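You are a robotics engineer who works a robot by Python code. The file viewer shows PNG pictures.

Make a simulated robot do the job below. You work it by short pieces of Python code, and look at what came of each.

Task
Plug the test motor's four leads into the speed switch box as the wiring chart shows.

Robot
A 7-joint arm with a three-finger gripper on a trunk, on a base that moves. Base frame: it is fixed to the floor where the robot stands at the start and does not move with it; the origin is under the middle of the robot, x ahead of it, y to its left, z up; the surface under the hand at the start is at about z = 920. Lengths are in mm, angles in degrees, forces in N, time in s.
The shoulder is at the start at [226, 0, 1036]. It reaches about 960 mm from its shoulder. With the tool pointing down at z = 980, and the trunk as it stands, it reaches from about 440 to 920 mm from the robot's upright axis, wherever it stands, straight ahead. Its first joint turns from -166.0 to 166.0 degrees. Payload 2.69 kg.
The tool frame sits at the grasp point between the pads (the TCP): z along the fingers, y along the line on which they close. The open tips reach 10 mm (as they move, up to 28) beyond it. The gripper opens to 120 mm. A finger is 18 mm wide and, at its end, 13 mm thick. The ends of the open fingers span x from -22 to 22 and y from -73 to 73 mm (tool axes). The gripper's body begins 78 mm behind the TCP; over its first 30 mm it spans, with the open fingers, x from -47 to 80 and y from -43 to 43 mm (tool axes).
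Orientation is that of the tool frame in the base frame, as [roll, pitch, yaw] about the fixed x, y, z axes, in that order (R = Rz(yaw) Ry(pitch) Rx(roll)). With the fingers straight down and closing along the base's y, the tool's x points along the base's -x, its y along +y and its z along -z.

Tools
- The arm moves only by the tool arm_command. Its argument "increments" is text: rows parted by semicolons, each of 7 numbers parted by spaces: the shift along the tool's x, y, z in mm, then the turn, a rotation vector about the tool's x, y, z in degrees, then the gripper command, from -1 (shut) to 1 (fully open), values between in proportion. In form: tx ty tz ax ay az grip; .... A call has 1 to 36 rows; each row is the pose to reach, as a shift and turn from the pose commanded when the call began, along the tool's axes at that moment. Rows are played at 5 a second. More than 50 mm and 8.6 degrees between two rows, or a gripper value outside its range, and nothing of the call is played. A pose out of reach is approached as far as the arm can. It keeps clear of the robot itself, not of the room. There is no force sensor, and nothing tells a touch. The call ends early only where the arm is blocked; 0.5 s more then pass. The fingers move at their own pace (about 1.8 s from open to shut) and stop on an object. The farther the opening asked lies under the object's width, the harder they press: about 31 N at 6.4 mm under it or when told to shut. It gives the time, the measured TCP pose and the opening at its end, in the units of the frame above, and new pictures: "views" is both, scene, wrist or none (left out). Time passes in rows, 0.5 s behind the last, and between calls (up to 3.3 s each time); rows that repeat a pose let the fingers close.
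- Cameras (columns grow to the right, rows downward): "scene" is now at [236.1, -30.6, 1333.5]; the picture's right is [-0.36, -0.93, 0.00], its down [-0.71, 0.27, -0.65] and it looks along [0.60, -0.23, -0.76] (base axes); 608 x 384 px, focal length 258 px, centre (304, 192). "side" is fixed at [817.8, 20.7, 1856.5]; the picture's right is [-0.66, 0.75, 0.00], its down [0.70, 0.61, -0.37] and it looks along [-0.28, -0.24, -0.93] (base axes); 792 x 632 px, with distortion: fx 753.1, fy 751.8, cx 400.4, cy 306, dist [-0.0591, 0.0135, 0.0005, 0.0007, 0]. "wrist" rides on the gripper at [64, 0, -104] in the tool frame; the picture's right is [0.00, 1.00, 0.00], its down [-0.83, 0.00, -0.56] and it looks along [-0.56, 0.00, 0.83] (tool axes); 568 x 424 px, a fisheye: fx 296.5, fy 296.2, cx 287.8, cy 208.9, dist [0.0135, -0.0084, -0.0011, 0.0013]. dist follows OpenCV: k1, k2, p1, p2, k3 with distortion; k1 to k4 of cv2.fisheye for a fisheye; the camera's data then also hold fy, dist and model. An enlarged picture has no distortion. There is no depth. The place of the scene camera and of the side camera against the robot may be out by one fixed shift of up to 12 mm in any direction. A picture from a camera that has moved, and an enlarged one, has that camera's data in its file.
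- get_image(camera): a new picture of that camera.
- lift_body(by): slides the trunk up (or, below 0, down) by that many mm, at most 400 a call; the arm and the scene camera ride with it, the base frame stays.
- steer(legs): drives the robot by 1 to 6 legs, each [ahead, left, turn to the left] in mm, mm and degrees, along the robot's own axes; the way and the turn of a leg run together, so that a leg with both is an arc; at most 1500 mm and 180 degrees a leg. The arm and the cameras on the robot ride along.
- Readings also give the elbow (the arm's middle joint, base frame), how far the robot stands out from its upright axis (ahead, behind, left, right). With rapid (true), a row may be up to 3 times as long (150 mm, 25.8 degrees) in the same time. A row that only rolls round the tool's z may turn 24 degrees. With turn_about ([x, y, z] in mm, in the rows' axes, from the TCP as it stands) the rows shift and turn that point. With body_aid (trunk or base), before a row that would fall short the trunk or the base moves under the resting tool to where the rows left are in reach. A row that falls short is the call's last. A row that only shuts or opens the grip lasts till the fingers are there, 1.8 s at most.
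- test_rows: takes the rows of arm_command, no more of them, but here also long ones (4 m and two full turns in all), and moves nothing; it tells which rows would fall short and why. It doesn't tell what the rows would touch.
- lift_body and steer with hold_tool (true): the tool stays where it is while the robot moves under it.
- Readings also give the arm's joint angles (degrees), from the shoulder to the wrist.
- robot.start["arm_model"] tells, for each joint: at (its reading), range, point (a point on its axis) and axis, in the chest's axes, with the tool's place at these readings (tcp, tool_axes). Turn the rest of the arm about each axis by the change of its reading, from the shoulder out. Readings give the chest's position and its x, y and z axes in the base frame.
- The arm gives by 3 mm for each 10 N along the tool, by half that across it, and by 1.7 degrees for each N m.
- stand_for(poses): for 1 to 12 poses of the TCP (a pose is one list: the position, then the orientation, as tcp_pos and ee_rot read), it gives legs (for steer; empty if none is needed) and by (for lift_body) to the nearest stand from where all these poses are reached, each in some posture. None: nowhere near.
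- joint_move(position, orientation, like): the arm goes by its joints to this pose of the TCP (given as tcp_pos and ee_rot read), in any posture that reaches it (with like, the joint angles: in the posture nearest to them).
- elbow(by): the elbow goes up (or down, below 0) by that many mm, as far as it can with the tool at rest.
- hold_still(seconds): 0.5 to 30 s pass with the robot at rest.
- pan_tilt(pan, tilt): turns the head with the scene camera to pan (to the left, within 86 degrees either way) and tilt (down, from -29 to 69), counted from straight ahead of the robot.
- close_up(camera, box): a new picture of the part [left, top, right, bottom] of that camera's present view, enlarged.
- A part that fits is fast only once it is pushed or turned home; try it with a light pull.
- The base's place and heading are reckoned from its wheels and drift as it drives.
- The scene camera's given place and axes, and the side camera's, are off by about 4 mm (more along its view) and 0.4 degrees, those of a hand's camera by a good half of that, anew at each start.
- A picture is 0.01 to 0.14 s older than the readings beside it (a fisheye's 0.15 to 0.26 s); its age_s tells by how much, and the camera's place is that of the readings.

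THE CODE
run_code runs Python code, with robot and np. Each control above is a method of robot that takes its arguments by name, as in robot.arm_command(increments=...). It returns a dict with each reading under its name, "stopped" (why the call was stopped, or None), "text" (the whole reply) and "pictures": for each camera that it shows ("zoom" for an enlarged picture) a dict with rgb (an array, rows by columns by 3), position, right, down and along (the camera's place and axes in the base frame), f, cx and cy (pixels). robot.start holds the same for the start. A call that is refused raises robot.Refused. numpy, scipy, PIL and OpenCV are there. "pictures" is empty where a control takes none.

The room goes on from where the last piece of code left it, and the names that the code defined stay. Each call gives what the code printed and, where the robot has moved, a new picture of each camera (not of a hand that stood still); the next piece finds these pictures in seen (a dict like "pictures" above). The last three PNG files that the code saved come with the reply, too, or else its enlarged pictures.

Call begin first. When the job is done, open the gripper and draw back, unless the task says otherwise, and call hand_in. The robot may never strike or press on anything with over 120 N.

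Request:
begin()

```text
The code runs in /workdir/runs/start0.
clock: 0.0
tcp_pos: [596.5, 220.8, 1000.9]
ee_rot: [-180.0, 0.0, -180.0]
opening: 120.2
joint angles: [28.1, 108.5, -72.2, 109.2, -66.4, 99.7, -93.9]
elbow: [540.4, -130.2, 1161.4]
trunk travel left (down, up): [-613.0, 0.0]
robot x, y, heading: [-1.1, -2.2, 0.1]
stands out: [643.0, 306.0, 306.0, 306.0]
chest position: [126.2, 0.7, 1036.1]
chest axes: [[1.0, 0.0, 0.0], [0.0, 1.0, 0.0], [0.0, 0.0, 1.0]]
head pan, tilt: [-20.9, 49.8]
at 0 s; pictures: scene, wrist, side
```

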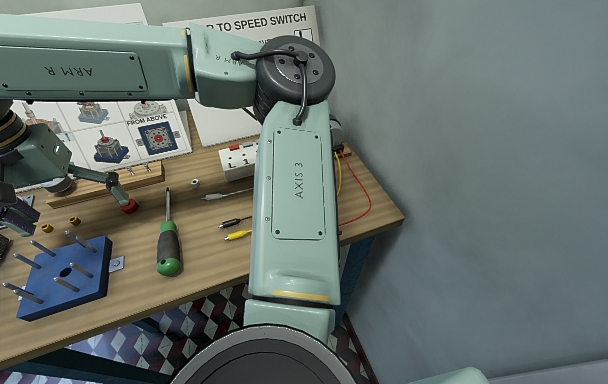

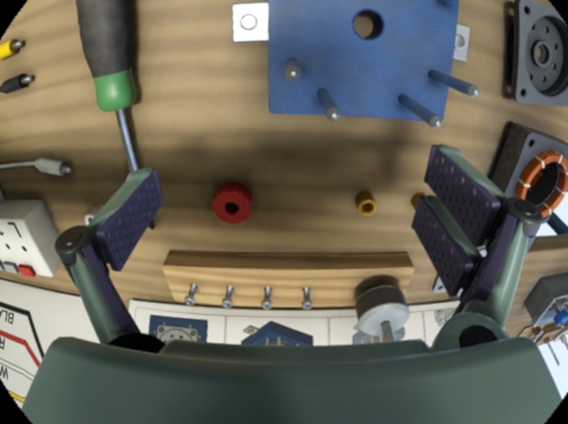

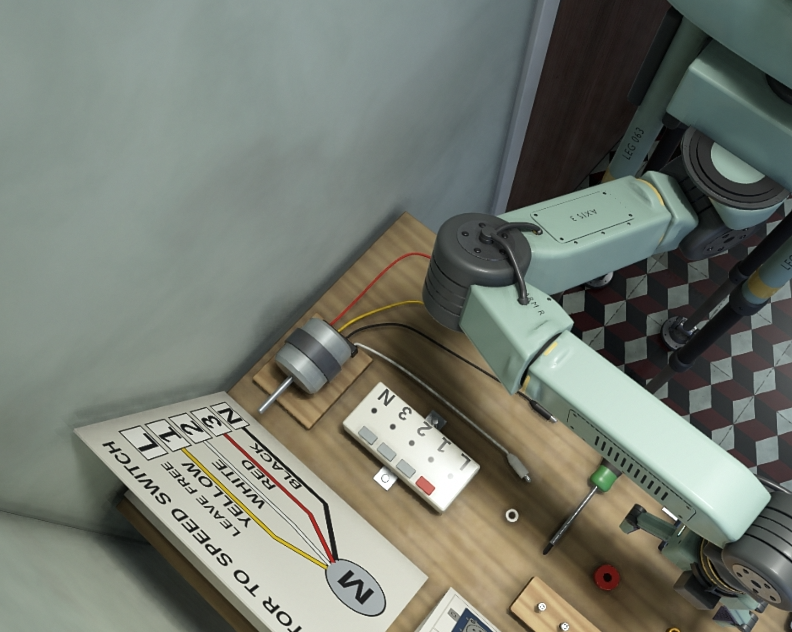

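```python
from PIL import Image
import cv2, json
def save(rgb,name):
    Image.fromarray(np.asarray(rgb).astype(np.uint8)).save(name)
print(robot.start.keys())
for k,v in robot.start['pictures'].items():
    print(k,{a:b for a,b in v.items() if a!='rgb'})
print(robot.start['arm_model'])
r=robot.close_up(camera='side',box=[60,370,440,632]); save(r['pictures']['zoom']['rgb'],'a.png')
r=robot.close_up(camera='side',box=[320,340,580,540]); save(r['pictures']['zoom']['rgb'],'b.png')
print({a:b for a,b in r['pictures']['zoom'].items() if a!='rgb'}, r['pictures']['zoom']['rgb'].shape)
r=robot.close_up(camera='scene',box=[170,120,410,270]); save(r['pictures']['zoom']['rgb'],'c.png')
```

```text
dict_keys(['stopped', 'text', 'clock', 'tcp_pos', 'ee_rot', 'opening', 'joint angles', 'elbow', 'trunk travel left (down, up)', 'robot x, y, heading', 'stands out', 'chest position', 'chest axes', 'head pan, tilt', 'pictures', 'arm_model'])
scene {'position': array([ 236.1,  -30.6, 1333.5]), 'right': array([-0.3573, -0.934 ,  0.    ]), 'down': array([-0.7131,  0.2728, -0.6458]), 'along': array([ 0.6032, -0.2308, -0.7635]), 'f': 257.6, 'cx': 304.0, 'cy': 192.0, 'age_s': 0.023}
wrist {'position': array([ 533. ,  219.9, 1103.5]), 'right': array([-3.7e-03,  1.0e+00, -7.0e-04]), 'down': array([0.8321, 0.0036, 0.5546]), 'along': array([ 0.5546,  0.0014, -0.8321]), 'f': 296.5, 'cx': 287.8, 'cy': 208.9, 'fy': 296.2, 'dist': array([ 0.0135, -0.0084, -0.0011,  0.0013]), 'model': 'fisheye', 'age_s': 0.23}
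side {'position': array([ 817.8,   20.7, 1856.5]), 'right': array([-0.6586,  0.7525,  0.    ]), 'down': array([ 0.7002,  0.6127, -0.3665]), 'along': array([-0.2758, -0.2413, -0.9304]), 'f': 753.1, 'cx': 400.4, 'cy': 306.0, 'fy': 751.8, 'dist': array([-0.0591,  0.0135,  0.0005,  0.0007,  0.    ]), 'model': 'radial', 'age_s': 0.058}
{'at': [28.08, 108.48, -72.24, 109.25, -66.4, 99.71, -93.89], 'range': [[-164.0, 164.0], [-66.0, 124.0], [-147.0, 147.0], [2.0, 147.0], [-164.0, 164.0], [-115.0, 115.0], [-172.0, 172.0]], 'point': [[100.0, 0.0, 100.0], [100.0, 0.0, 0.0], [190.4, -48.2, 34.2], [414.1, -129.5, 124.3], [453.9, -20.7, 157.7], [470.2, 220.0, 198.9], [470.2, 220.0, 128.9]], 'axis': [[0.0, 0.0, -1.0], [-0.4707, -0.8823, 0.0], [0.8368, -0.4464, 0.317], [-0.4099, -0.127, 0.9033], [0.0668, 0.9834, 0.1686], [-0.9977, 0.0678, 0.0], [0.0, 0.0, -1.0]], 'slides': [False, False, False, False, False, False, False], 'tcp': [470.2, 220.0, -36.5], 'tool_axes': [[-1.0, 0.0, 0.0], [0.0, 1.0, 0.0], [0.0, 0.0, -1.0]]}
{'position': array([ 817.8,   20.7, 1856.5]), 'right': array([-0.6586,  0.7525,  0.    ]), 'down': array([ 0.7002,  0.6127, -0.3665]), 'along': array([-0.2758, -0.2413, -0.9304]), 'f': 2277.1, 'cx': 244.8, 'cy': -92.6, 'age_s': 0.058} (632, 792, 3)
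at 0 s; pictures: a.png, b.png, c.png
```

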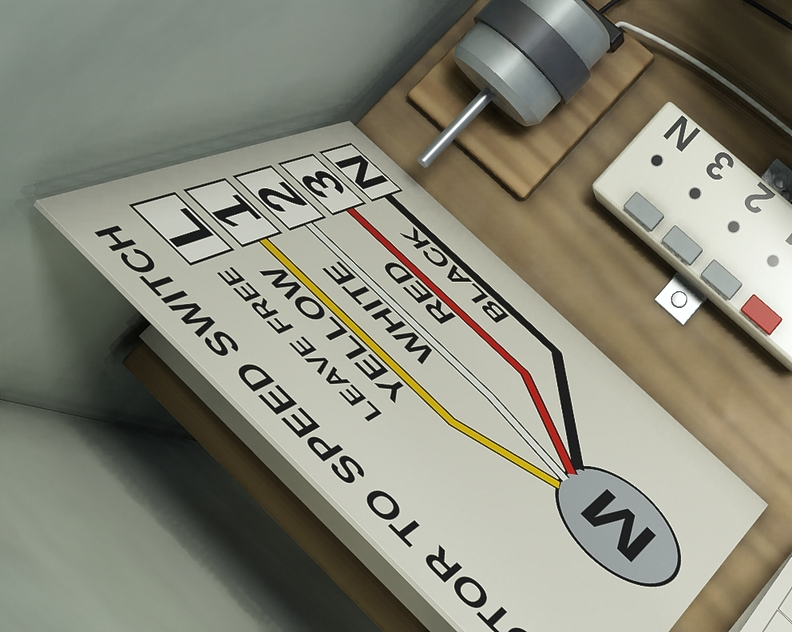

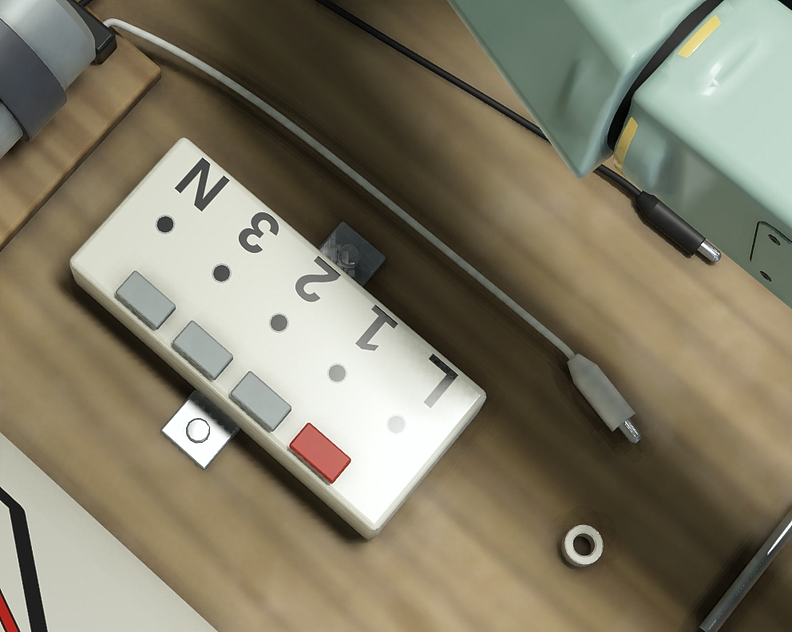

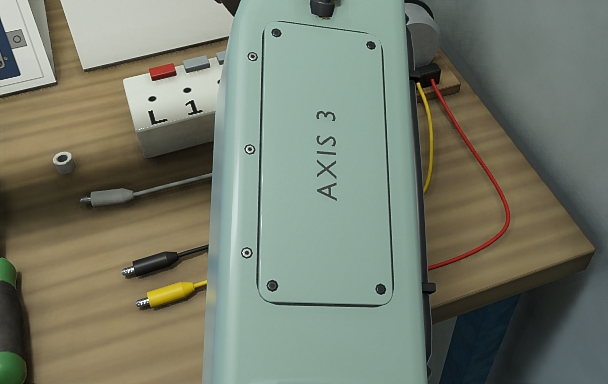

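```python
from scipy.spatial.transform import Rotation as Rot
np.set_printoptions(precision=2,suppress=True)
def cam_of(p): return {a:b for a,b in p.items() if a!='rgb'}
def camR(c):
    R=np.array([c['right'],c['down'],c['along']],float).T
    U,S,Vt=np.linalg.svd(R); return U@Vt
def Kof(c): return np.array([[c['f'],0,c['cx']],[0,c.get('fy',c['f']),c['cy']],[0,0,1.]])
def ray(c,uv):
    uv=np.array(uv,float).reshape(1,1,2)
    m=c.get('model')
    if m=='fisheye': n=cv2.fisheye.undistortPoints(uv,Kof(c),np.array(c['dist'],float).reshape(4,1)).ravel()
    elif m=='radial': n=cv2.undistortPoints(uv,Kof(c),np.array(c['dist'],float)).ravel()
    else: n=np.array([(uv[0,0,0]-c['cx'])/c['f'],(uv[0,0,1]-c['cy'])/c.get('fy',c['f'])])
    d=camR(c)@np.array([n[0],n[1],1.]); return np.array(c['position'],float),d/np.linalg.norm(d)
def onz(c,uv,z):
    o,d=ray(c,uv); return o+d*(z-o[2])/d[2]
def proj(c,P):
    P=np.array(P,float).reshape(-1,3); q=(P-np.array(c['position']))@camR(c)
    m=c.get('model')
    if m=='fisheye': uv=cv2.fisheye.projectPoints(q.reshape(-1,1,3),np.zeros(3),np.zeros(3),Kof(c),np.array(c['dist'],float).reshape(4,1))[0].reshape(-1,2)
    elif m=='radial': uv=cv2.projectPoints(q.reshape(-1,1,3),np.zeros(3),np.zeros(3),Kof(c),np.array(c['dist'],float))[0].reshape(-1,2)
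    else: uv=np.c_[q[:,0]/q[:,2]*c['f']+c['cx'],q[:,1]/q[:,2]*c.get('fy',c['f'])+c['cy']]
    return uv[0] if len(uv)==1 else uv
def tri(obs):
    A=np.zeros((3,3));b=np.zeros(3);rs=[]
    for c,uv in obs:
        o,d=ray(c,uv); M=np.eye(3)-np.outer(d,d); A+=M;b+=M@o; rs.append((o,M))
    P=np.linalg.solve(A,b); return P,[float(np.linalg.norm(M@(P-o)).round(2)) for o,M in rs]
zs={'position':np.array([817.8,20.7,1856.5]),'right':[-0.6586,0.7525,0.],'down':[0.7002,0.6127,-0.3665],'along':[-0.2758,-0.2413,-0.9304],'f':2277.1,'cx':244.8,'cy':-92.6}
zc=cam_of(r['pictures']['zoom'])
print('L',tri([(zs,(396,424)),(zc,(151,98))]))
print('1',tri([(zs,(338,373)),(zc,(187,90))]))
print('white tip',tri([(zs,(636,438)),(zc,(80,200))]))
print('black tip',tri([(zs,(716,256)),(zc,(123,272))]))
print('ring',tri([(zs,(583,545)),(zc,(62,158))]))
for n,uv in dict(N=(165,224),s3=(221,273),s2=(279,323),s1=(338,373),L=(396,424)).items(): print(n,onz(zs,uv,955))
sc=robot.start['pictures']['scene']; sd=robot.start['pictures']['side']
print('table corner',onz(sc,(405,218),920),onz(sd,(405,212),920))
print('table edge',onz(sc,(0,365),920))
print('motor',onz(sd,(315,355),960))
print('chart bottom',onz(sd,(228,392),920),onz(sd,(428,579),920))
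print('yellow',onz(zc,(138,304),925),onz(zc,(197,286),925))
print(robot.start['text'])
```

```text
L (array([675.89, -27.3 , 960.99]), [1.74, 1.74])
1 (array([675.55, -57.42, 960.47]), [2.13, 2.13])
white tip (array([612.32,  47.06, 930.93]), [1.64, 1.64])
black tip (array([532.13,  26.26, 931.21]), [2.14, 2.14])
ring (array([659.75,  55.77, 934.86]), [2.42, 2.42])
N [ 675.08 -146.96  955.  ]
s3 [ 675.18 -116.75  955.  ]
s2 [675.07 -86.15 955.  ]
s1 [674.7  -55.75 955.  ]
L [674.88 -25.87 955.  ]
table corner [ 431.26 -314.74  920.  ] [ 428.76 -311.15  920.  ]
table edge [424.66 333.66 920.  ]
motor [ 671.86 -248.72  960.  ]
chart bottom [ 775.43 -310.55  920.  ] [779.12  29.91 920.  ]
yellow [506.09  19.22 925.  ] [505.68 -23.22 925.  ]
clock: 0.0
tcp_pos: [596.5, 220.8, 1000.9]
ee_rot: [-180.0, 0.0, -180.0]
opening: 120.2
joint angles: [28.1, 108.5, -72.2, 109.2, -66.4, 99.7, -93.9]
elbow: [540.4, -130.2, 1161.4]
trunk travel left (down, up): [-613.0, 0.0]
robot x, y, heading: [-1.1, -2.2, 0.1]
stands out: [643.0, 306.0, 306.0, 306.0]
chest position: [126.2, 0.7, 1036.1]
chest axes: [[1.0, 0.0, 0.0], [0.0, 1.0, 0.0], [0.0, 0.0, 1.0]]
head pan, tilt: [-20.9, 49.8]
at 0 s; pictures: none, as the robot has not moved
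```

```python
def Rof(e): return Rot.from_euler('xyz',e,degrees=True).as_matrix()
def Eof(R): return Rot.from_matrix(R).as_euler('xyz',degrees=True)
S={'p':np.array(robot.start['tcp_pos'],float),'R':Rof(robot.start['ee_rot']),'g':1.0,'last':robot.start}
def Rxz(x,z):
    z=np.array(z,float);z/=np.linalg.norm(z);x=np.array(x,float);x=x-z*(x@z);x/=np.linalg.norm(x)
    return np.array([x,np.cross(z,x),z]).T
def rows_for(way,step=30,astep=6,g=None):
    # way: list of (p,R,g)
    p0,R0=S['p'],S['R']; rows=[]; pp,Rp=p0,R0; gp=S['g']
    for p,R,gg in way:
        p=pp if p is None else np.array(p,float); R=Rp if R is None else R; gg=gp if gg is None else gg
        rv=Rot.from_matrix(Rp.T@R).as_rotvec()
        n=max(1,int(np.ceil(np.linalg.norm(p-pp)/step-1e-9)),int(np.ceil(np.degrees(np.linalg.norm(rv))/astep-1e-9)))
        for i in range(1,n+1):
            t=i/n; pi=pp+(p-pp)*t; Ri=Rp@Rot.from_rotvec(rv*t).as_matrix()
            rows.append((pi,Ri,gg))
        pp,Rp,gp=p,R,gg
    return rows
def fmt(rows,p0,R0):
    return '; '.join(' '.join('%.3f'%v for v in list(R0.T@(p-p0))+list(Rot.from_matrix(R0.T@R).as_rotvec(degrees=True))+[g]) for p,R,g in rows)
def show(r):
    print('t',r['clock'],'tcp',r['tcp_pos'],'rot',r['ee_rot'],'open',r['opening'],'J',r['joint angles'],'elb',r['elbow'],'chest z',r['chest position'][2],'stopped',r['stopped'])
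def sync(r):
    S['p']=np.array(r['tcp_pos'],float);S['R']=Rof(r['ee_rot']);S['last']=r
def path(way,step=30,astep=6,views=None,quiet=False,**kw):
    rows=rows_for(way,step,astep)
    while rows:
        ch,rows=rows[:36],rows[36:]
        a=dict(increments=fmt(ch,S['p'],S['R']),**kw)
        if views and not rows: a['views']=views
        r=robot.arm_command(**a); S['last']=r
        S['p'],S['R'],S['g']=ch[-1]
        if r['stopped']:
            print('STOPPED',r['text']); sync(r); return r
    if not quiet:
        show(r); print('   err',np.array(r['tcp_pos'])-S['p'],Rot.from_matrix(Rof(r['ee_rot'])@S['R'].T).as_rotvec(degrees=True))
    return r
def go(p=None,R=None,g=None,**kw): return path([(p,R,g)],**kw)
def test(way):
    rows=rows_for(way,1e3,45)
    r=robot.test_rows(increments=fmt(rows,S['p'],S['R'])); print(r['text']); return r
Rg=Rxz([0,-1,0],[0,0,-1]); Ri=Rxz([0,0,1],[1,0,0])
print(Eof(Rg),Eof(Ri))
Ri10=Rxz([0,0,1],[1,0,-0.15])
poses=[[612,20,950]+list(Eof(Rg)),[500,0,950]+list(Eof(Rg)),[460,-20,950]+list(Eof(Rg)),[655,-147,985]+list(Eof(Ri10)),[655,-57,985]+list(Eof(Ri10)),[655,-100,1040]+list(Eof(Ri10))]
poses=[[float(v) for v in p] for p in poses]
print(robot.stand_for(poses=poses)['text'])
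test([([596,220,1080],None,None),([560,20,1080],Rg,None)])
```

```text
solution.py:74: UserWarning: Gimbal lock detected. Setting third angle to zero since it is not possible to uniquely determine all angles.
[180.   0. -90.] [180. -90.   0.]
legs: [[-75.0, 0.0, 0.0]]
by: 0.0
would fall short: row 3 (row 3: joint 6, 7 at its end (1 is at the shoulder); short by 44.0 mm and 19.0 degrees; another posture of the arm reaches the last pose; with body_aid the robot looks for a place from which the rows are in reach)
at 0 s; pictures: scene, wrist, side
```

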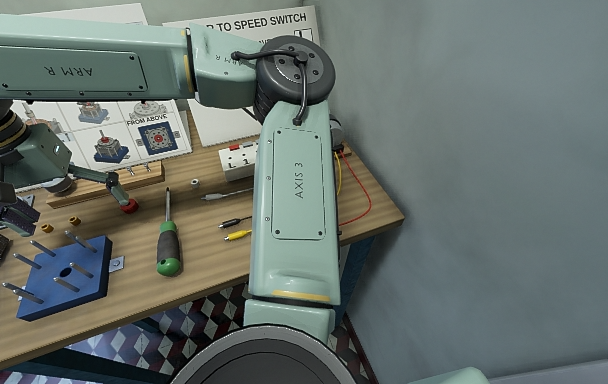

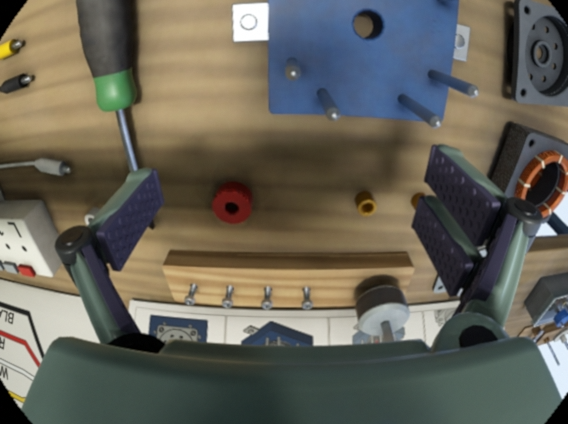

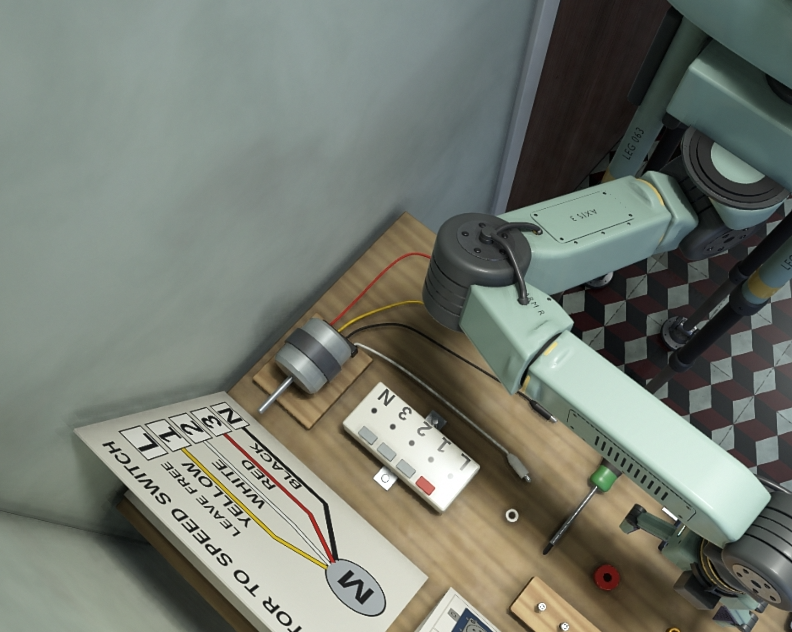

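```python
import warnings; warnings.filterwarnings('ignore')
from scipy.optimize import least_squares
AM=robot.start['arm_model']
q0=np.array(AM['at']);PT=np.array(AM['point']);AX=np.array(AM['axis']);AX/=np.linalg.norm(AX,axis=1)[:,None];RG=np.array(AM['range'])
def rodr(a,t):
    K=np.array([[0,-a[2],a[1]],[a[2],0,-a[0]],[-a[1],a[0],0]]); return np.eye(3)+np.sin(t)*K+(1-np.cos(t))*K@K
def fk(q,chest):
    R=np.eye(3);t=np.zeros(3);pts=[]
    for i in range(7):
        pts.append(R@PT[i]+t+chest)
        Rr=rodr(AX[i],np.radians(q[i]-q0[i])); t=t+R@(PT[i]-Rr@PT[i]); R=R@Rr
    return R@np.array(AM['tcp'])+t+chest,R@np.array(AM['tool_axes']).T,np.array(pts)
def ik(p,R,chest,qi,w=0.0):
    def f(q):
        a,b,_=fk(q,chest); return np.r_[a-p,200*Rot.from_matrix(b@R.T).as_rotvec(),w*(q-qi)]
    s=least_squares(f,np.clip(qi,RG[:,0]+1,RG[:,1]-1),bounds=(RG[:,0],RG[:,1]),max_nfev=60)
    return s.x,np.linalg.norm(s.fun[:6])
ch0=np.array(robot.start['chest position'])
print(fk(q0,ch0))
rng=np.random.default_rng(0)
def sols(p,R,chest,n=40):
    out=[]
    for i in range(n):
        q,e=ik(np.array(p,float),R,chest,rng.uniform(RG[:,0],RG[:,1]))
        if e<0.5: out.append(q)
    out.sort(key=lambda q:q[0])
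    for q in out:
        pts=fk(q,chest)[2]; print(q.round(0),'elb',pts[3].round(0),'wr',pts[5].round(0),'marg',np.minimum(q-RG[:,0],RG[:,1]-q).min().round(0))
for dx in (-100,-200):
    ch=ch0+[dx,0,0]
    print('== insert',dx); sols([655,-100,985],Ri10,ch,30)
    print('== grasp',dx); sols([530,0,955],Rg,ch,30)
print('wall?',onz(sc,(440,380),0),onz(sc,(608,350),0),onz(sd,(500,215),0))
```

```text
(array([596.4, 220.7, 999.6]), array([[-1.,  0.,  0.],
       [ 0.,  1.,  0.],
       [ 0.,  0., -1.]]), array([[ 226.2,    0.7, 1136.1],
       [ 226.2,    0.7, 1036.1],
       [ 316.6,  -47.5, 1070.3],
       [ 540.3, -128.8, 1160.4],
       [ 580.1,  -20. , 1193.8],
       [ 596.4,  220.7, 1235. ],
       [ 596.4,  220.7, 1165. ]]))
== insert -100
[-102.  -37.  114.  140.   21.  -66. -157.] elb [ 203. -214.  755.] wr [ 422. -100. 1020.] marg 7.0
[ -97.  -45.  107.  140. -160.   63.   33.] elb [ 191. -255.  788.] wr [ 422. -100. 1020.] marg 4.0
[ -93.  -61.   98.  140.   17.  -58. -130.] elb [ 175. -314.  864.] wr [ 422. -100. 1020.] marg 5.0
[ -92.  -62.   97.  140.   17.  -57. -128.] elb [ 174. -318.  872.] wr [ 422. -100. 1020.] marg 4.0
[-50.  63.  83. 140.   3. -89. 115.] elb [360. 227. 879.] wr [ 422. -100. 1020.] marg 7.0
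[-49. 107. 100. 140. -11. -86.  72.] elb [ 379.  241. 1134.] wr [ 422. -100. 1020.] marg 7.0
[-48.  53.  78. 140.   7. -88. 125.] elb [346. 195. 825.] wr [ 422. -100. 1020.] marg 7.0
[ -45.  124.  108.  140.  164.   82. -125.] elb [ 367.  192. 1226.] wr [ 422. -100. 1020.] marg 0.0
[ -45.  124.  108.  140.  164.   82. -125.] elb [ 367.  192. 1226.] wr [ 422. -100. 1020.] marg 0.0
[-44.  42.  71. 140.  11. -86. 137.] elb [328. 148. 774.] wr [ 422. -100. 1020.] marg 7.0
[ -25.   24.   48.  140. -164.   82.  -24.] elb [291.  50. 718.] wr [ 422. -100. 1020.] marg 0.0
[ 14.  17.   5. 140.  19. -77. 171.] elb [261. -36. 702.] wr [ 422. -100. 1020.] marg 1.0
[  19.   17.   -1.  140. -161.   77.   -7.] elb [258. -45. 702.] wr [ 422. -100. 1020.] marg 3.0
[  21.   17.   -2.  140. -161.   77.   -7.] elb [257. -48. 702.] wr [ 422. -100. 1020.] marg 3.0
[  41.   18.  -23.  140. -160.   75.   -1.] elb [245. -83. 705.] wr [ 422. -100. 1020.] marg 4.0
[  41.   19.  -24.  140. -160.   74.   -1.] elb [245. -84. 705.] wr [ 422. -100. 1020.] marg 4.0
[  82.   43.  -72.  140. -160.   63.   31.] elb [ 194. -247.  781.] wr [ 422. -100. 1020.] marg 4.0
[  84.   48.  -75.  140. -161.   62.   36.] elb [ 187. -269.  803.] wr [ 422. -100. 1020.] marg 3.0
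[129. -66. -96. 140.   2. -89. 112.] elb [363. 234. 893.] wr [ 422. -100. 1020.] marg 0.0
[ 134.  -46. -106.  140.    9.  -87.  132.] elb [336. 169. 794.] wr [ 422. -100. 1020.] marg 7.0
[ 134.  -45. -106.  140.    9.  -87.  133.] elb [334. 165. 790.] wr [ 422. -100. 1020.] marg 7.0
== grasp -100
[-63. 109.  76. 118.  67.  93.  32.] elb [ 311.  286. 1159.] wr [ 530.    0. 1190.] marg 15.0
[ -63.  107.   76.  118. -112.  -94. -148.] elb [ 314.  288. 1152.] wr [ 530.    0. 1190.] marg 17.0
[-62. 105.  74. 118.  69.  96.  31.] elb [ 319.  289. 1139.] wr [ 530.    0. 1190.] marg 19.0
[-56.  88.  64. 118.  79. 113.  26.] elb [ 356.  280. 1041.] wr [ 530.    0. 1190.] marg 2.0
[-55.  87.  63. 118.  80. 115.  25.] elb [ 359.  277. 1033.] wr [ 530.   -0. 1190.] marg 0.0
[ 56.  89. -65. 118. -79. 113. 154.] elb [ 354. -280. 1044.] wr [ 530.    0. 1190.] marg 2.0
[  57.   90.  -65.  118.  102. -111.  -26.] elb [ 351. -282. 1052.] wr [ 530.    0. 1190.] marg 4.0
[ 57.  90. -66. 118. -78. 111. 154.] elb [ 351. -282. 1053.] wr [ 530.    0. 1190.] marg 4.0
[  59.   95.  -69.  118.  105. -106.  -28.] elb [ 339. -288. 1083.] wr [ 530.   -0. 1190.] marg 9.0
[ 66. 121. -83. 118. -59.  81. 142.] elb [ 285. -263. 1226.] wr [ 530.    0. 1190.] marg 3.0
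[ 66. 123. -84. 118. 122. -80. -39.] elb [ 281. -259. 1235.] wr [ 530.    0. 1190.] marg 1.0
== insert -200
[-111.  -53.  111.  122.   17.  -56. -142.] elb [ 162. -262.  828.] wr [ 422. -100. 1020.] marg 13.0
[-46.  73.  83. 122.  -2. -77. 108.] elb [290. 226. 934.] wr [ 422. -100. 1020.] marg 25.0
[-33.  42.  57. 122.   8. -75. 141.] elb [256. 114. 781.] wr [ 422. -100. 1020.] marg 25.0
[-21.  33.  41. 122.  11. -73. 153.] elb [240.  58. 750.] wr [ 422. -100. 1020.] marg 19.0
[ -7.  29.  24. 122.  13. -71. 162.] elb [227.  10. 736.] wr [ 422. -100. 1020.] marg 10.0
[ -3.  28.  20. 122.  14. -70. 164.] elb [225.   0. 734.] wr [ 422. -100. 1020.] marg 8.0
[ -2.  28.  19. 122.  14. -70. 164.] elb [224.  -3. 733.] wr [ 422. -100. 1020.] marg 8.0
[  26.   27.  -14.  122. -164.   67.   -2.] elb [205. -78. 732.] wr [ 422. -100. 1020.] marg 0.0
[  44.   31.  -35.  122.   17.  -64. -172.] elb [ 191. -133.  743.] wr [ 422. -100. 1020.] marg 0.0
[  45.   31.  -35.  122.   17.  -64. -172.] elb [ 191. -133.  743.] wr [ 422. -100. 1020.] marg 0.0
[  47.   32.  -38.  122.   17.  -64. -170.] elb [ 189. -143.  747.] wr [ 422. -100. 1020.] marg 2.0
[  48.   33.  -39.  122.   17.  -63. -169.] elb [ 188. -146.  748.] wr [ 422. -100. 1020.] marg 3.0
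[  53.   35.  -45.  122. -162.   62.   14.] elb [ 184. -165.  756.] wr [ 422. -100. 1020.] marg 2.0
[  55.   37.  -49.  122. -162.   62.   17.] elb [ 181. -177.  762.] wr [ 422. -100. 1020.] marg 2.0
[  61.   41.  -56.  122. -162.   60.   23.] elb [ 174. -206.  779.] wr [ 422. -100. 1020.] marg 2.0
[  67.  123. -114.  122.   -6.  -46.  -48.] elb [ 175. -273. 1219.] wr [ 422. -100. 1020.] marg 1.0
[  68.   51.  -67.  122. -163.   57.   35.] elb [ 164. -255.  820.] wr [ 422. -100. 1020.] marg 1.0
[  70.   55.  -71.  122.   17.  -55. -140.] elb [ 160. -271.  839.] wr [ 422. -100. 1020.] marg 25.0
[  72.   61.  -75.  122. -164.   54.   48.] elb [ 156. -294.  871.] wr [ 422. -100. 1020.] marg 0.0
[  73.   64.  -77.  122.   16.  -53. -128.] elb [ 154. -302.  885.] wr [ 422. -100. 1020.] marg 25.0
[ 75.  89. -92. 122.   8. -47. -96.] elb [ 151. -339. 1031.] wr [ 422. -100. 1020.] marg 25.0
[ 139.  -54. -110.  122.    4.  -76.  128.] elb [272. 171. 833.] wr [ 422. -100. 1020.] marg 12.0
[ 140.  -51. -113.  122.    5.  -76.  131.] elb [269. 160. 820.] wr [ 422. -100. 1020.] marg 15.0
== grasp -200
[-51. 124.  97.  98.  57.  80.  49.] elb [ 242.  215. 1232.] wr [ 530.    0. 1190.] marg 0.0
[-47.  91.  68.  98.  86. 112.  38.] elb [ 296.  241. 1055.] wr [ 530.    0. 1190.] marg 3.0
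[ -46.   89.   66.   98.  -92. -114. -142.] elb [ 300.  237. 1042.] wr [ 530.    0. 1190.] marg 1.0
[ -46.   88.   65.   98.  -91. -115. -142.] elb [ 301.  236. 1038.] wr [ 530.    0. 1190.] marg 0.0
[-46.  88.  65.  98.  89. 115.  38.] elb [ 301.  236. 1038.] wr [ 530.   -0. 1190.] marg 0.0
[-46.  88.  65.  98.  89. 115.  38.] elb [ 302.  235. 1038.] wr [ 530.   -0. 1190.] marg 0.0
[  46.   88.  -65.   98.   91. -115.  -38.] elb [ 301. -235. 1038.] wr [ 530.    0. 1190.] marg 0.0
[ 46.  88. -65.  98. -89. 115. 142.] elb [ 301. -235. 1038.] wr [ 530.   -0. 1190.] marg 0.0
[  47.   90.  -67.   98.   93. -112.  -38.] elb [ 297. -239. 1051.] wr [ 530.   -0. 1190.] marg 3.0
[  48.   93.  -70.   98.   96. -110.  -38.] elb [ 293. -242. 1065.] wr [ 530.    0. 1190.] marg 5.0
[ 52. 123. -96.  98. -58.  81. 132.] elb [ 242. -215. 1230.] wr [ 530.   -0. 1190.] marg 1.0
wall? [ 121.75 -597.32    0.  ] [  -58.15 -1371.09     0.  ] [-120.86 -431.84    0.  ]
at 0 s; pictures: none, as the robot has not moved
```

```python
r=robot.pan_tilt(pan=-80,tilt=50); save(r['pictures']['scene']['rgb'],'a.png'); cR=cam_of(r['pictures']['scene']); print(cR)
r=robot.pan_tilt(pan=80,tilt=50); save(r['pictures']['scene']['rgb'],'b.png'); cL=cam_of(r['pictures']['scene'])
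r=robot.pan_tilt(pan=-10,tilt=35); save(r['pictures']['scene']['rgb'],'c.png'); cF=cam_of(r['pictures']['scene'])
```

```text
{'position': array([ 170.9,  -84.2, 1333.2]), 'right': array([-0.98, -0.17,  0.  ]), 'down': array([-0.13,  0.75, -0.64]), 'along': array([ 0.11, -0.63, -0.77]), 'f': 257.6, 'cx': 304.0, 'cy': 192.0, 'age_s': 0.038}
at 7 s; pictures: scene, wrist, side, a.png, b.png, c.png
```

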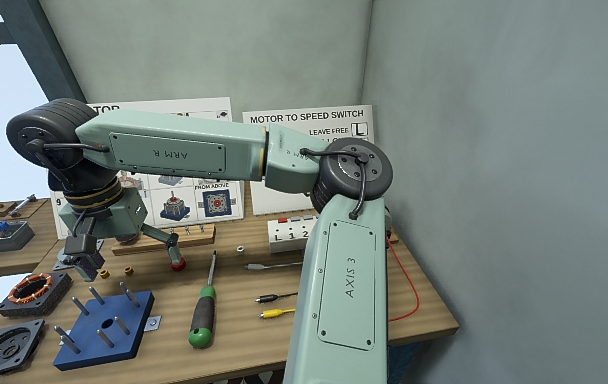

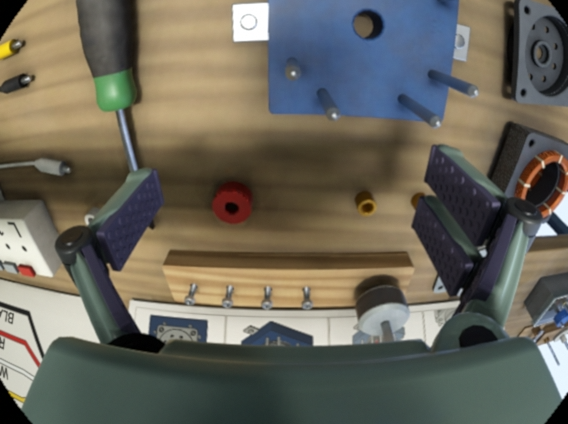

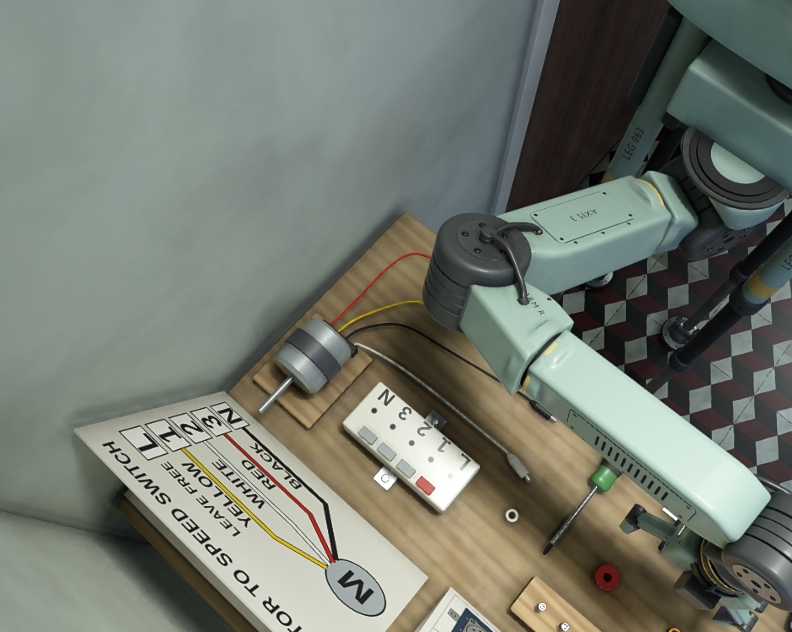

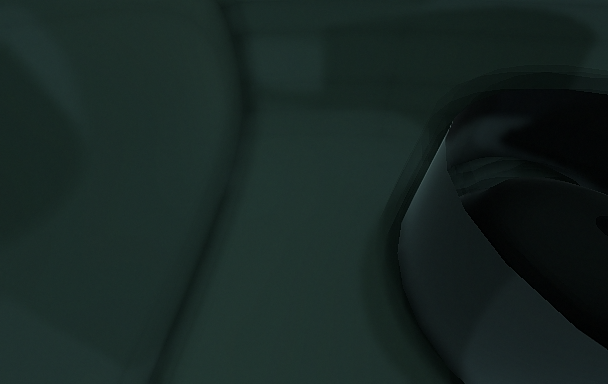

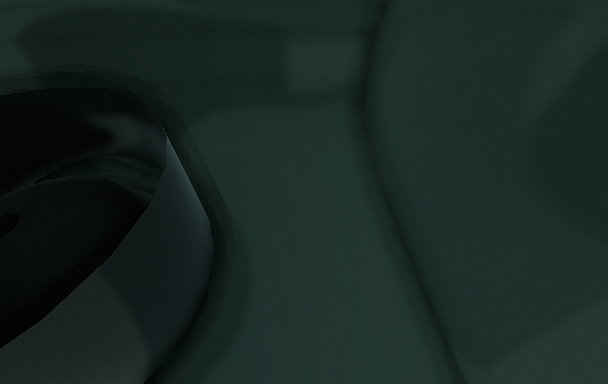

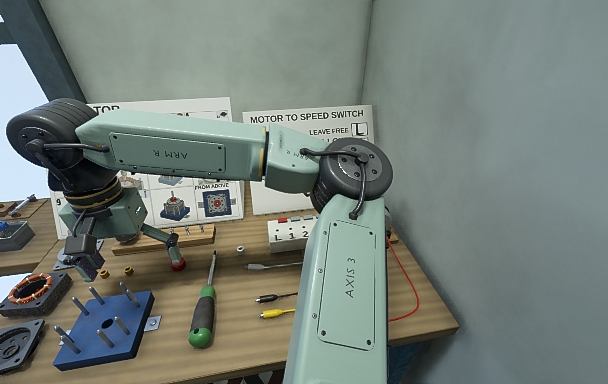

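```python
r=go([596,220,1100])
r=robot.steer(legs=[[-120,0,0]]); print(r['text']); sync(r)
```

```text
t 8.0 tcp [594.2, 219.2, 1100.6] rot [-180.0, 0.0, -180.0] open 120.2 J [26.0, 115.5, -64.8, 98.6, -59.4, 108.4, -96.6] elb [524.8, -109.5, 1205.1] chest z 1036.0 stopped None
   err [-1.8 -0.8  0.6] [0. 0. 0.]
clock: 9.5
tcp_pos: [474.9, 218.5, 1099.4]
ee_rot: [-180.0, 0.0, -180.0]
opening: 120.2
joint angles: [26.0, 115.5, -64.8, 98.6, -59.4, 108.4, -96.6]
elbow: [406.8, -111.3, 1200.9]
trunk travel left (down, up): [-613.0, 0.0]
robot x, y, heading: [-119.2, -2.1, 0.0]
stands out: [641.0, 306.0, 306.0, 306.0]
chest position: [5.4, 1.0, 1035.9]
chest axes: [[1.0, -0.0004, 0.0005], [0.0004, 1.0, 0.0], [-0.0005, 0.0, 1.0]]
head pan, tilt: [-9.9, 35.0]
at 9 s; pictures: scene, wrist, side
```

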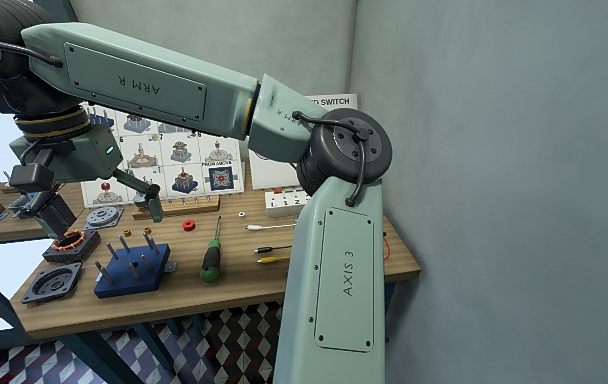

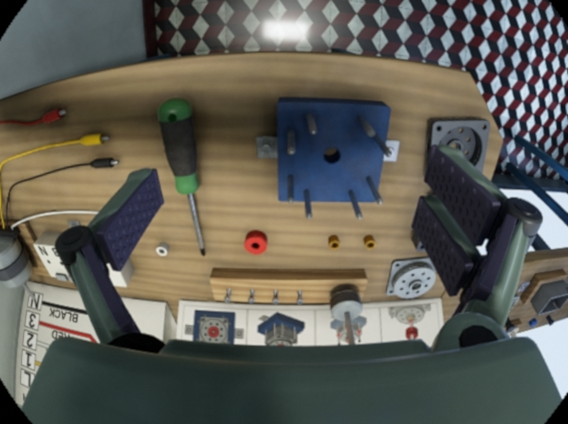

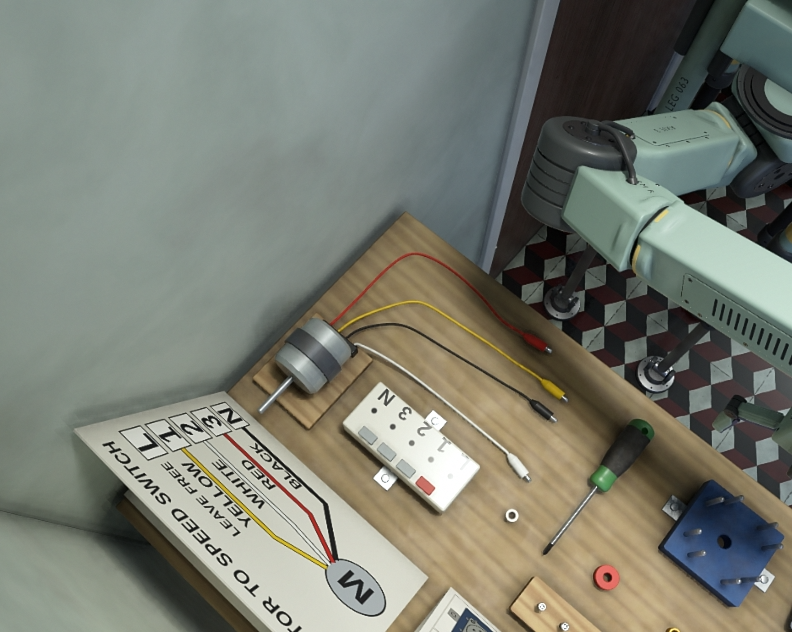

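```python
def zoom(cam,box,name=None):
    r=robot.close_up(camera=cam,box=[int(b) for b in box]); p=r['pictures']['zoom']
    if name: save(p['rgb'],name)
    return p
za=zoom('side',[470,320,602,425],'a.png'); zb=zoom('side',[350,380,482,485],'b.png')
def chest(): return np.array(S['last']['chest position'],float)
q,e=ik(np.array([540,0,1060.]),Rg,chest(),np.array([-55,115,78,110,60,93,35.]),0.01); print(q,e,fk(q,chest())[2][3])
try:
    r=robot.joint_move(position=[540,0,1060],orientation=[180,0,-90],like=[float(v) for v in q]); show(r); sync(r)
except robot.Refused as ex: print(ex)
```

```text
[-59.5  118.66  71.91 102.4   57.71  99.39  39.72] 0.00037613199881132264 [ 291.93  251.72 1218.17]
it found no way there; nothing moved
at 9 s; pictures: scene, wrist, side, a.png, b.png
```

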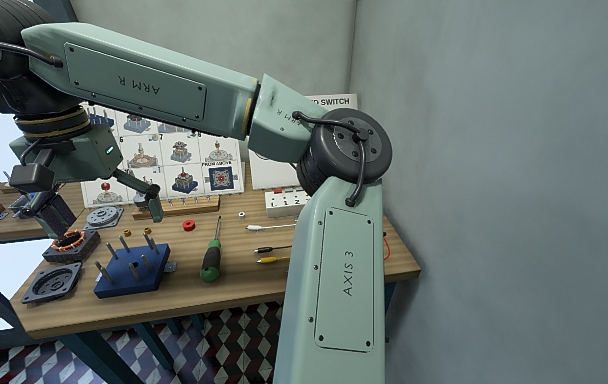

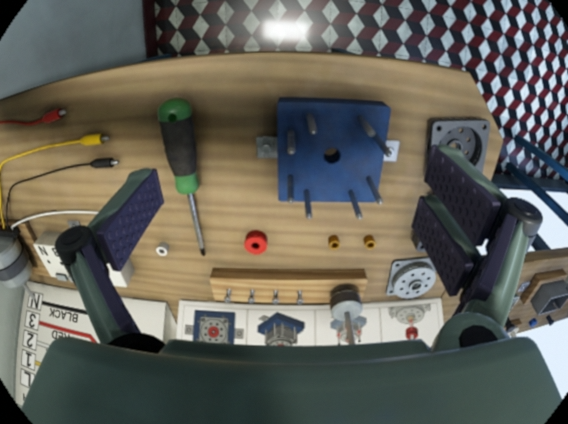

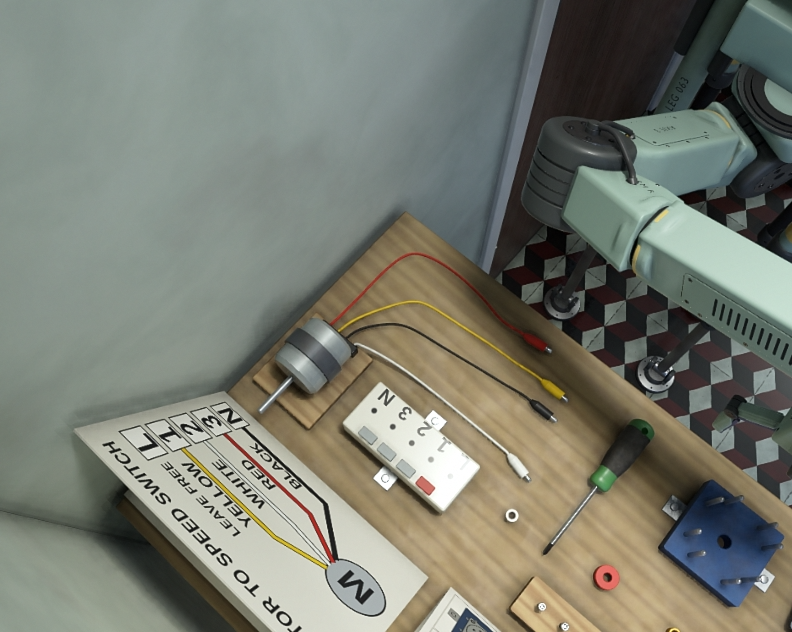

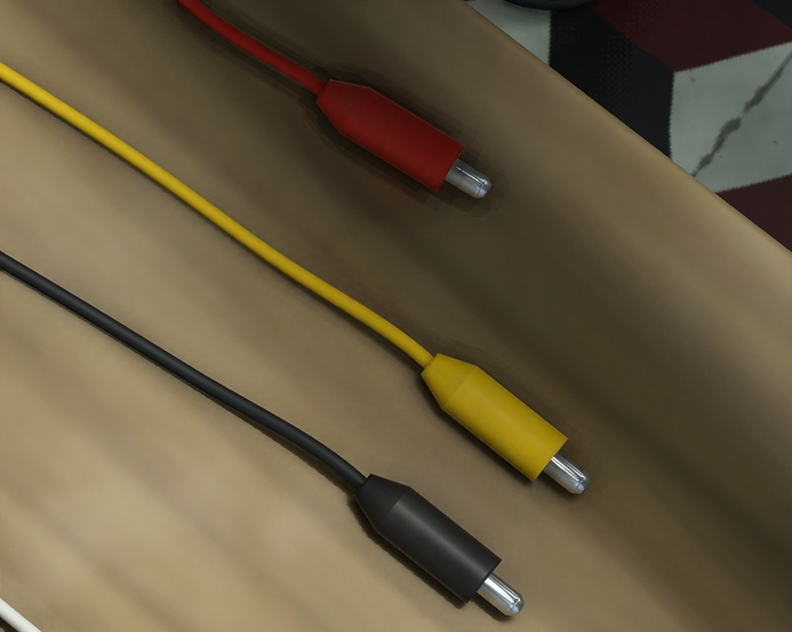

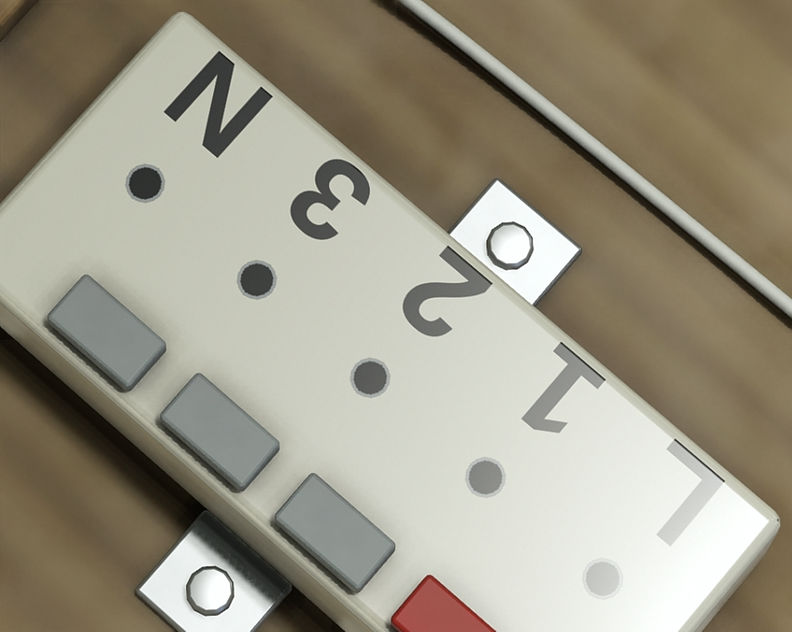

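```python
w=seen['wrist']; s=seen['scene']; d=seen['side']
print('floor/wall wrist',onz(w,(157,10),0),onz(w,(157,50),0),onz(w,(145,10),0))
print('side door',onz(d,(497,275),0),onz(d,(545,228),0),onz(d,(600,160),0))
print('wall corner',tri([(cF,(362,100)),(s,(351,90))]))
print('chart top right',tri([(cF,(372,105)),(s,(357,95)),(d,(75,429))]))
print('table corner',tri([(cF,(459,326)),(s,(421,269)),(d,(405,212))]))
zoom('scene',[300,220,560,384],'a.png')
zoom('side',[440,0,792,330],'b.png')
r=robot.pan_tilt(pan=-45,tilt=45); save(r['pictures']['scene']['rgb'],'c.png'); cR=cam_of(r['pictures']['scene'])
```

```text
floor/wall wrist [ 271.02 -297.85    0.  ] [ 441.46 -311.46    0.  ] [ 260.72 -351.7     0.  ]
side door [  28.29 -324.17    0.  ] [-171.34 -312.71    0.  ] [-453.78 -326.22    0.  ]
wall corner (array([1058.2 , -348.37, 1126.4 ]), [2.13, 2.13])
chart top right (array([ 908.92, -315.34, 1151.21]), [2.25, 1.95, 1.91])
table corner (array([ 430.28, -311.05,  925.3 ]), [0.85, 1.14, 1.72])
at 11 s; pictures: scene, wrist, side, a.png, b.png, c.png
```

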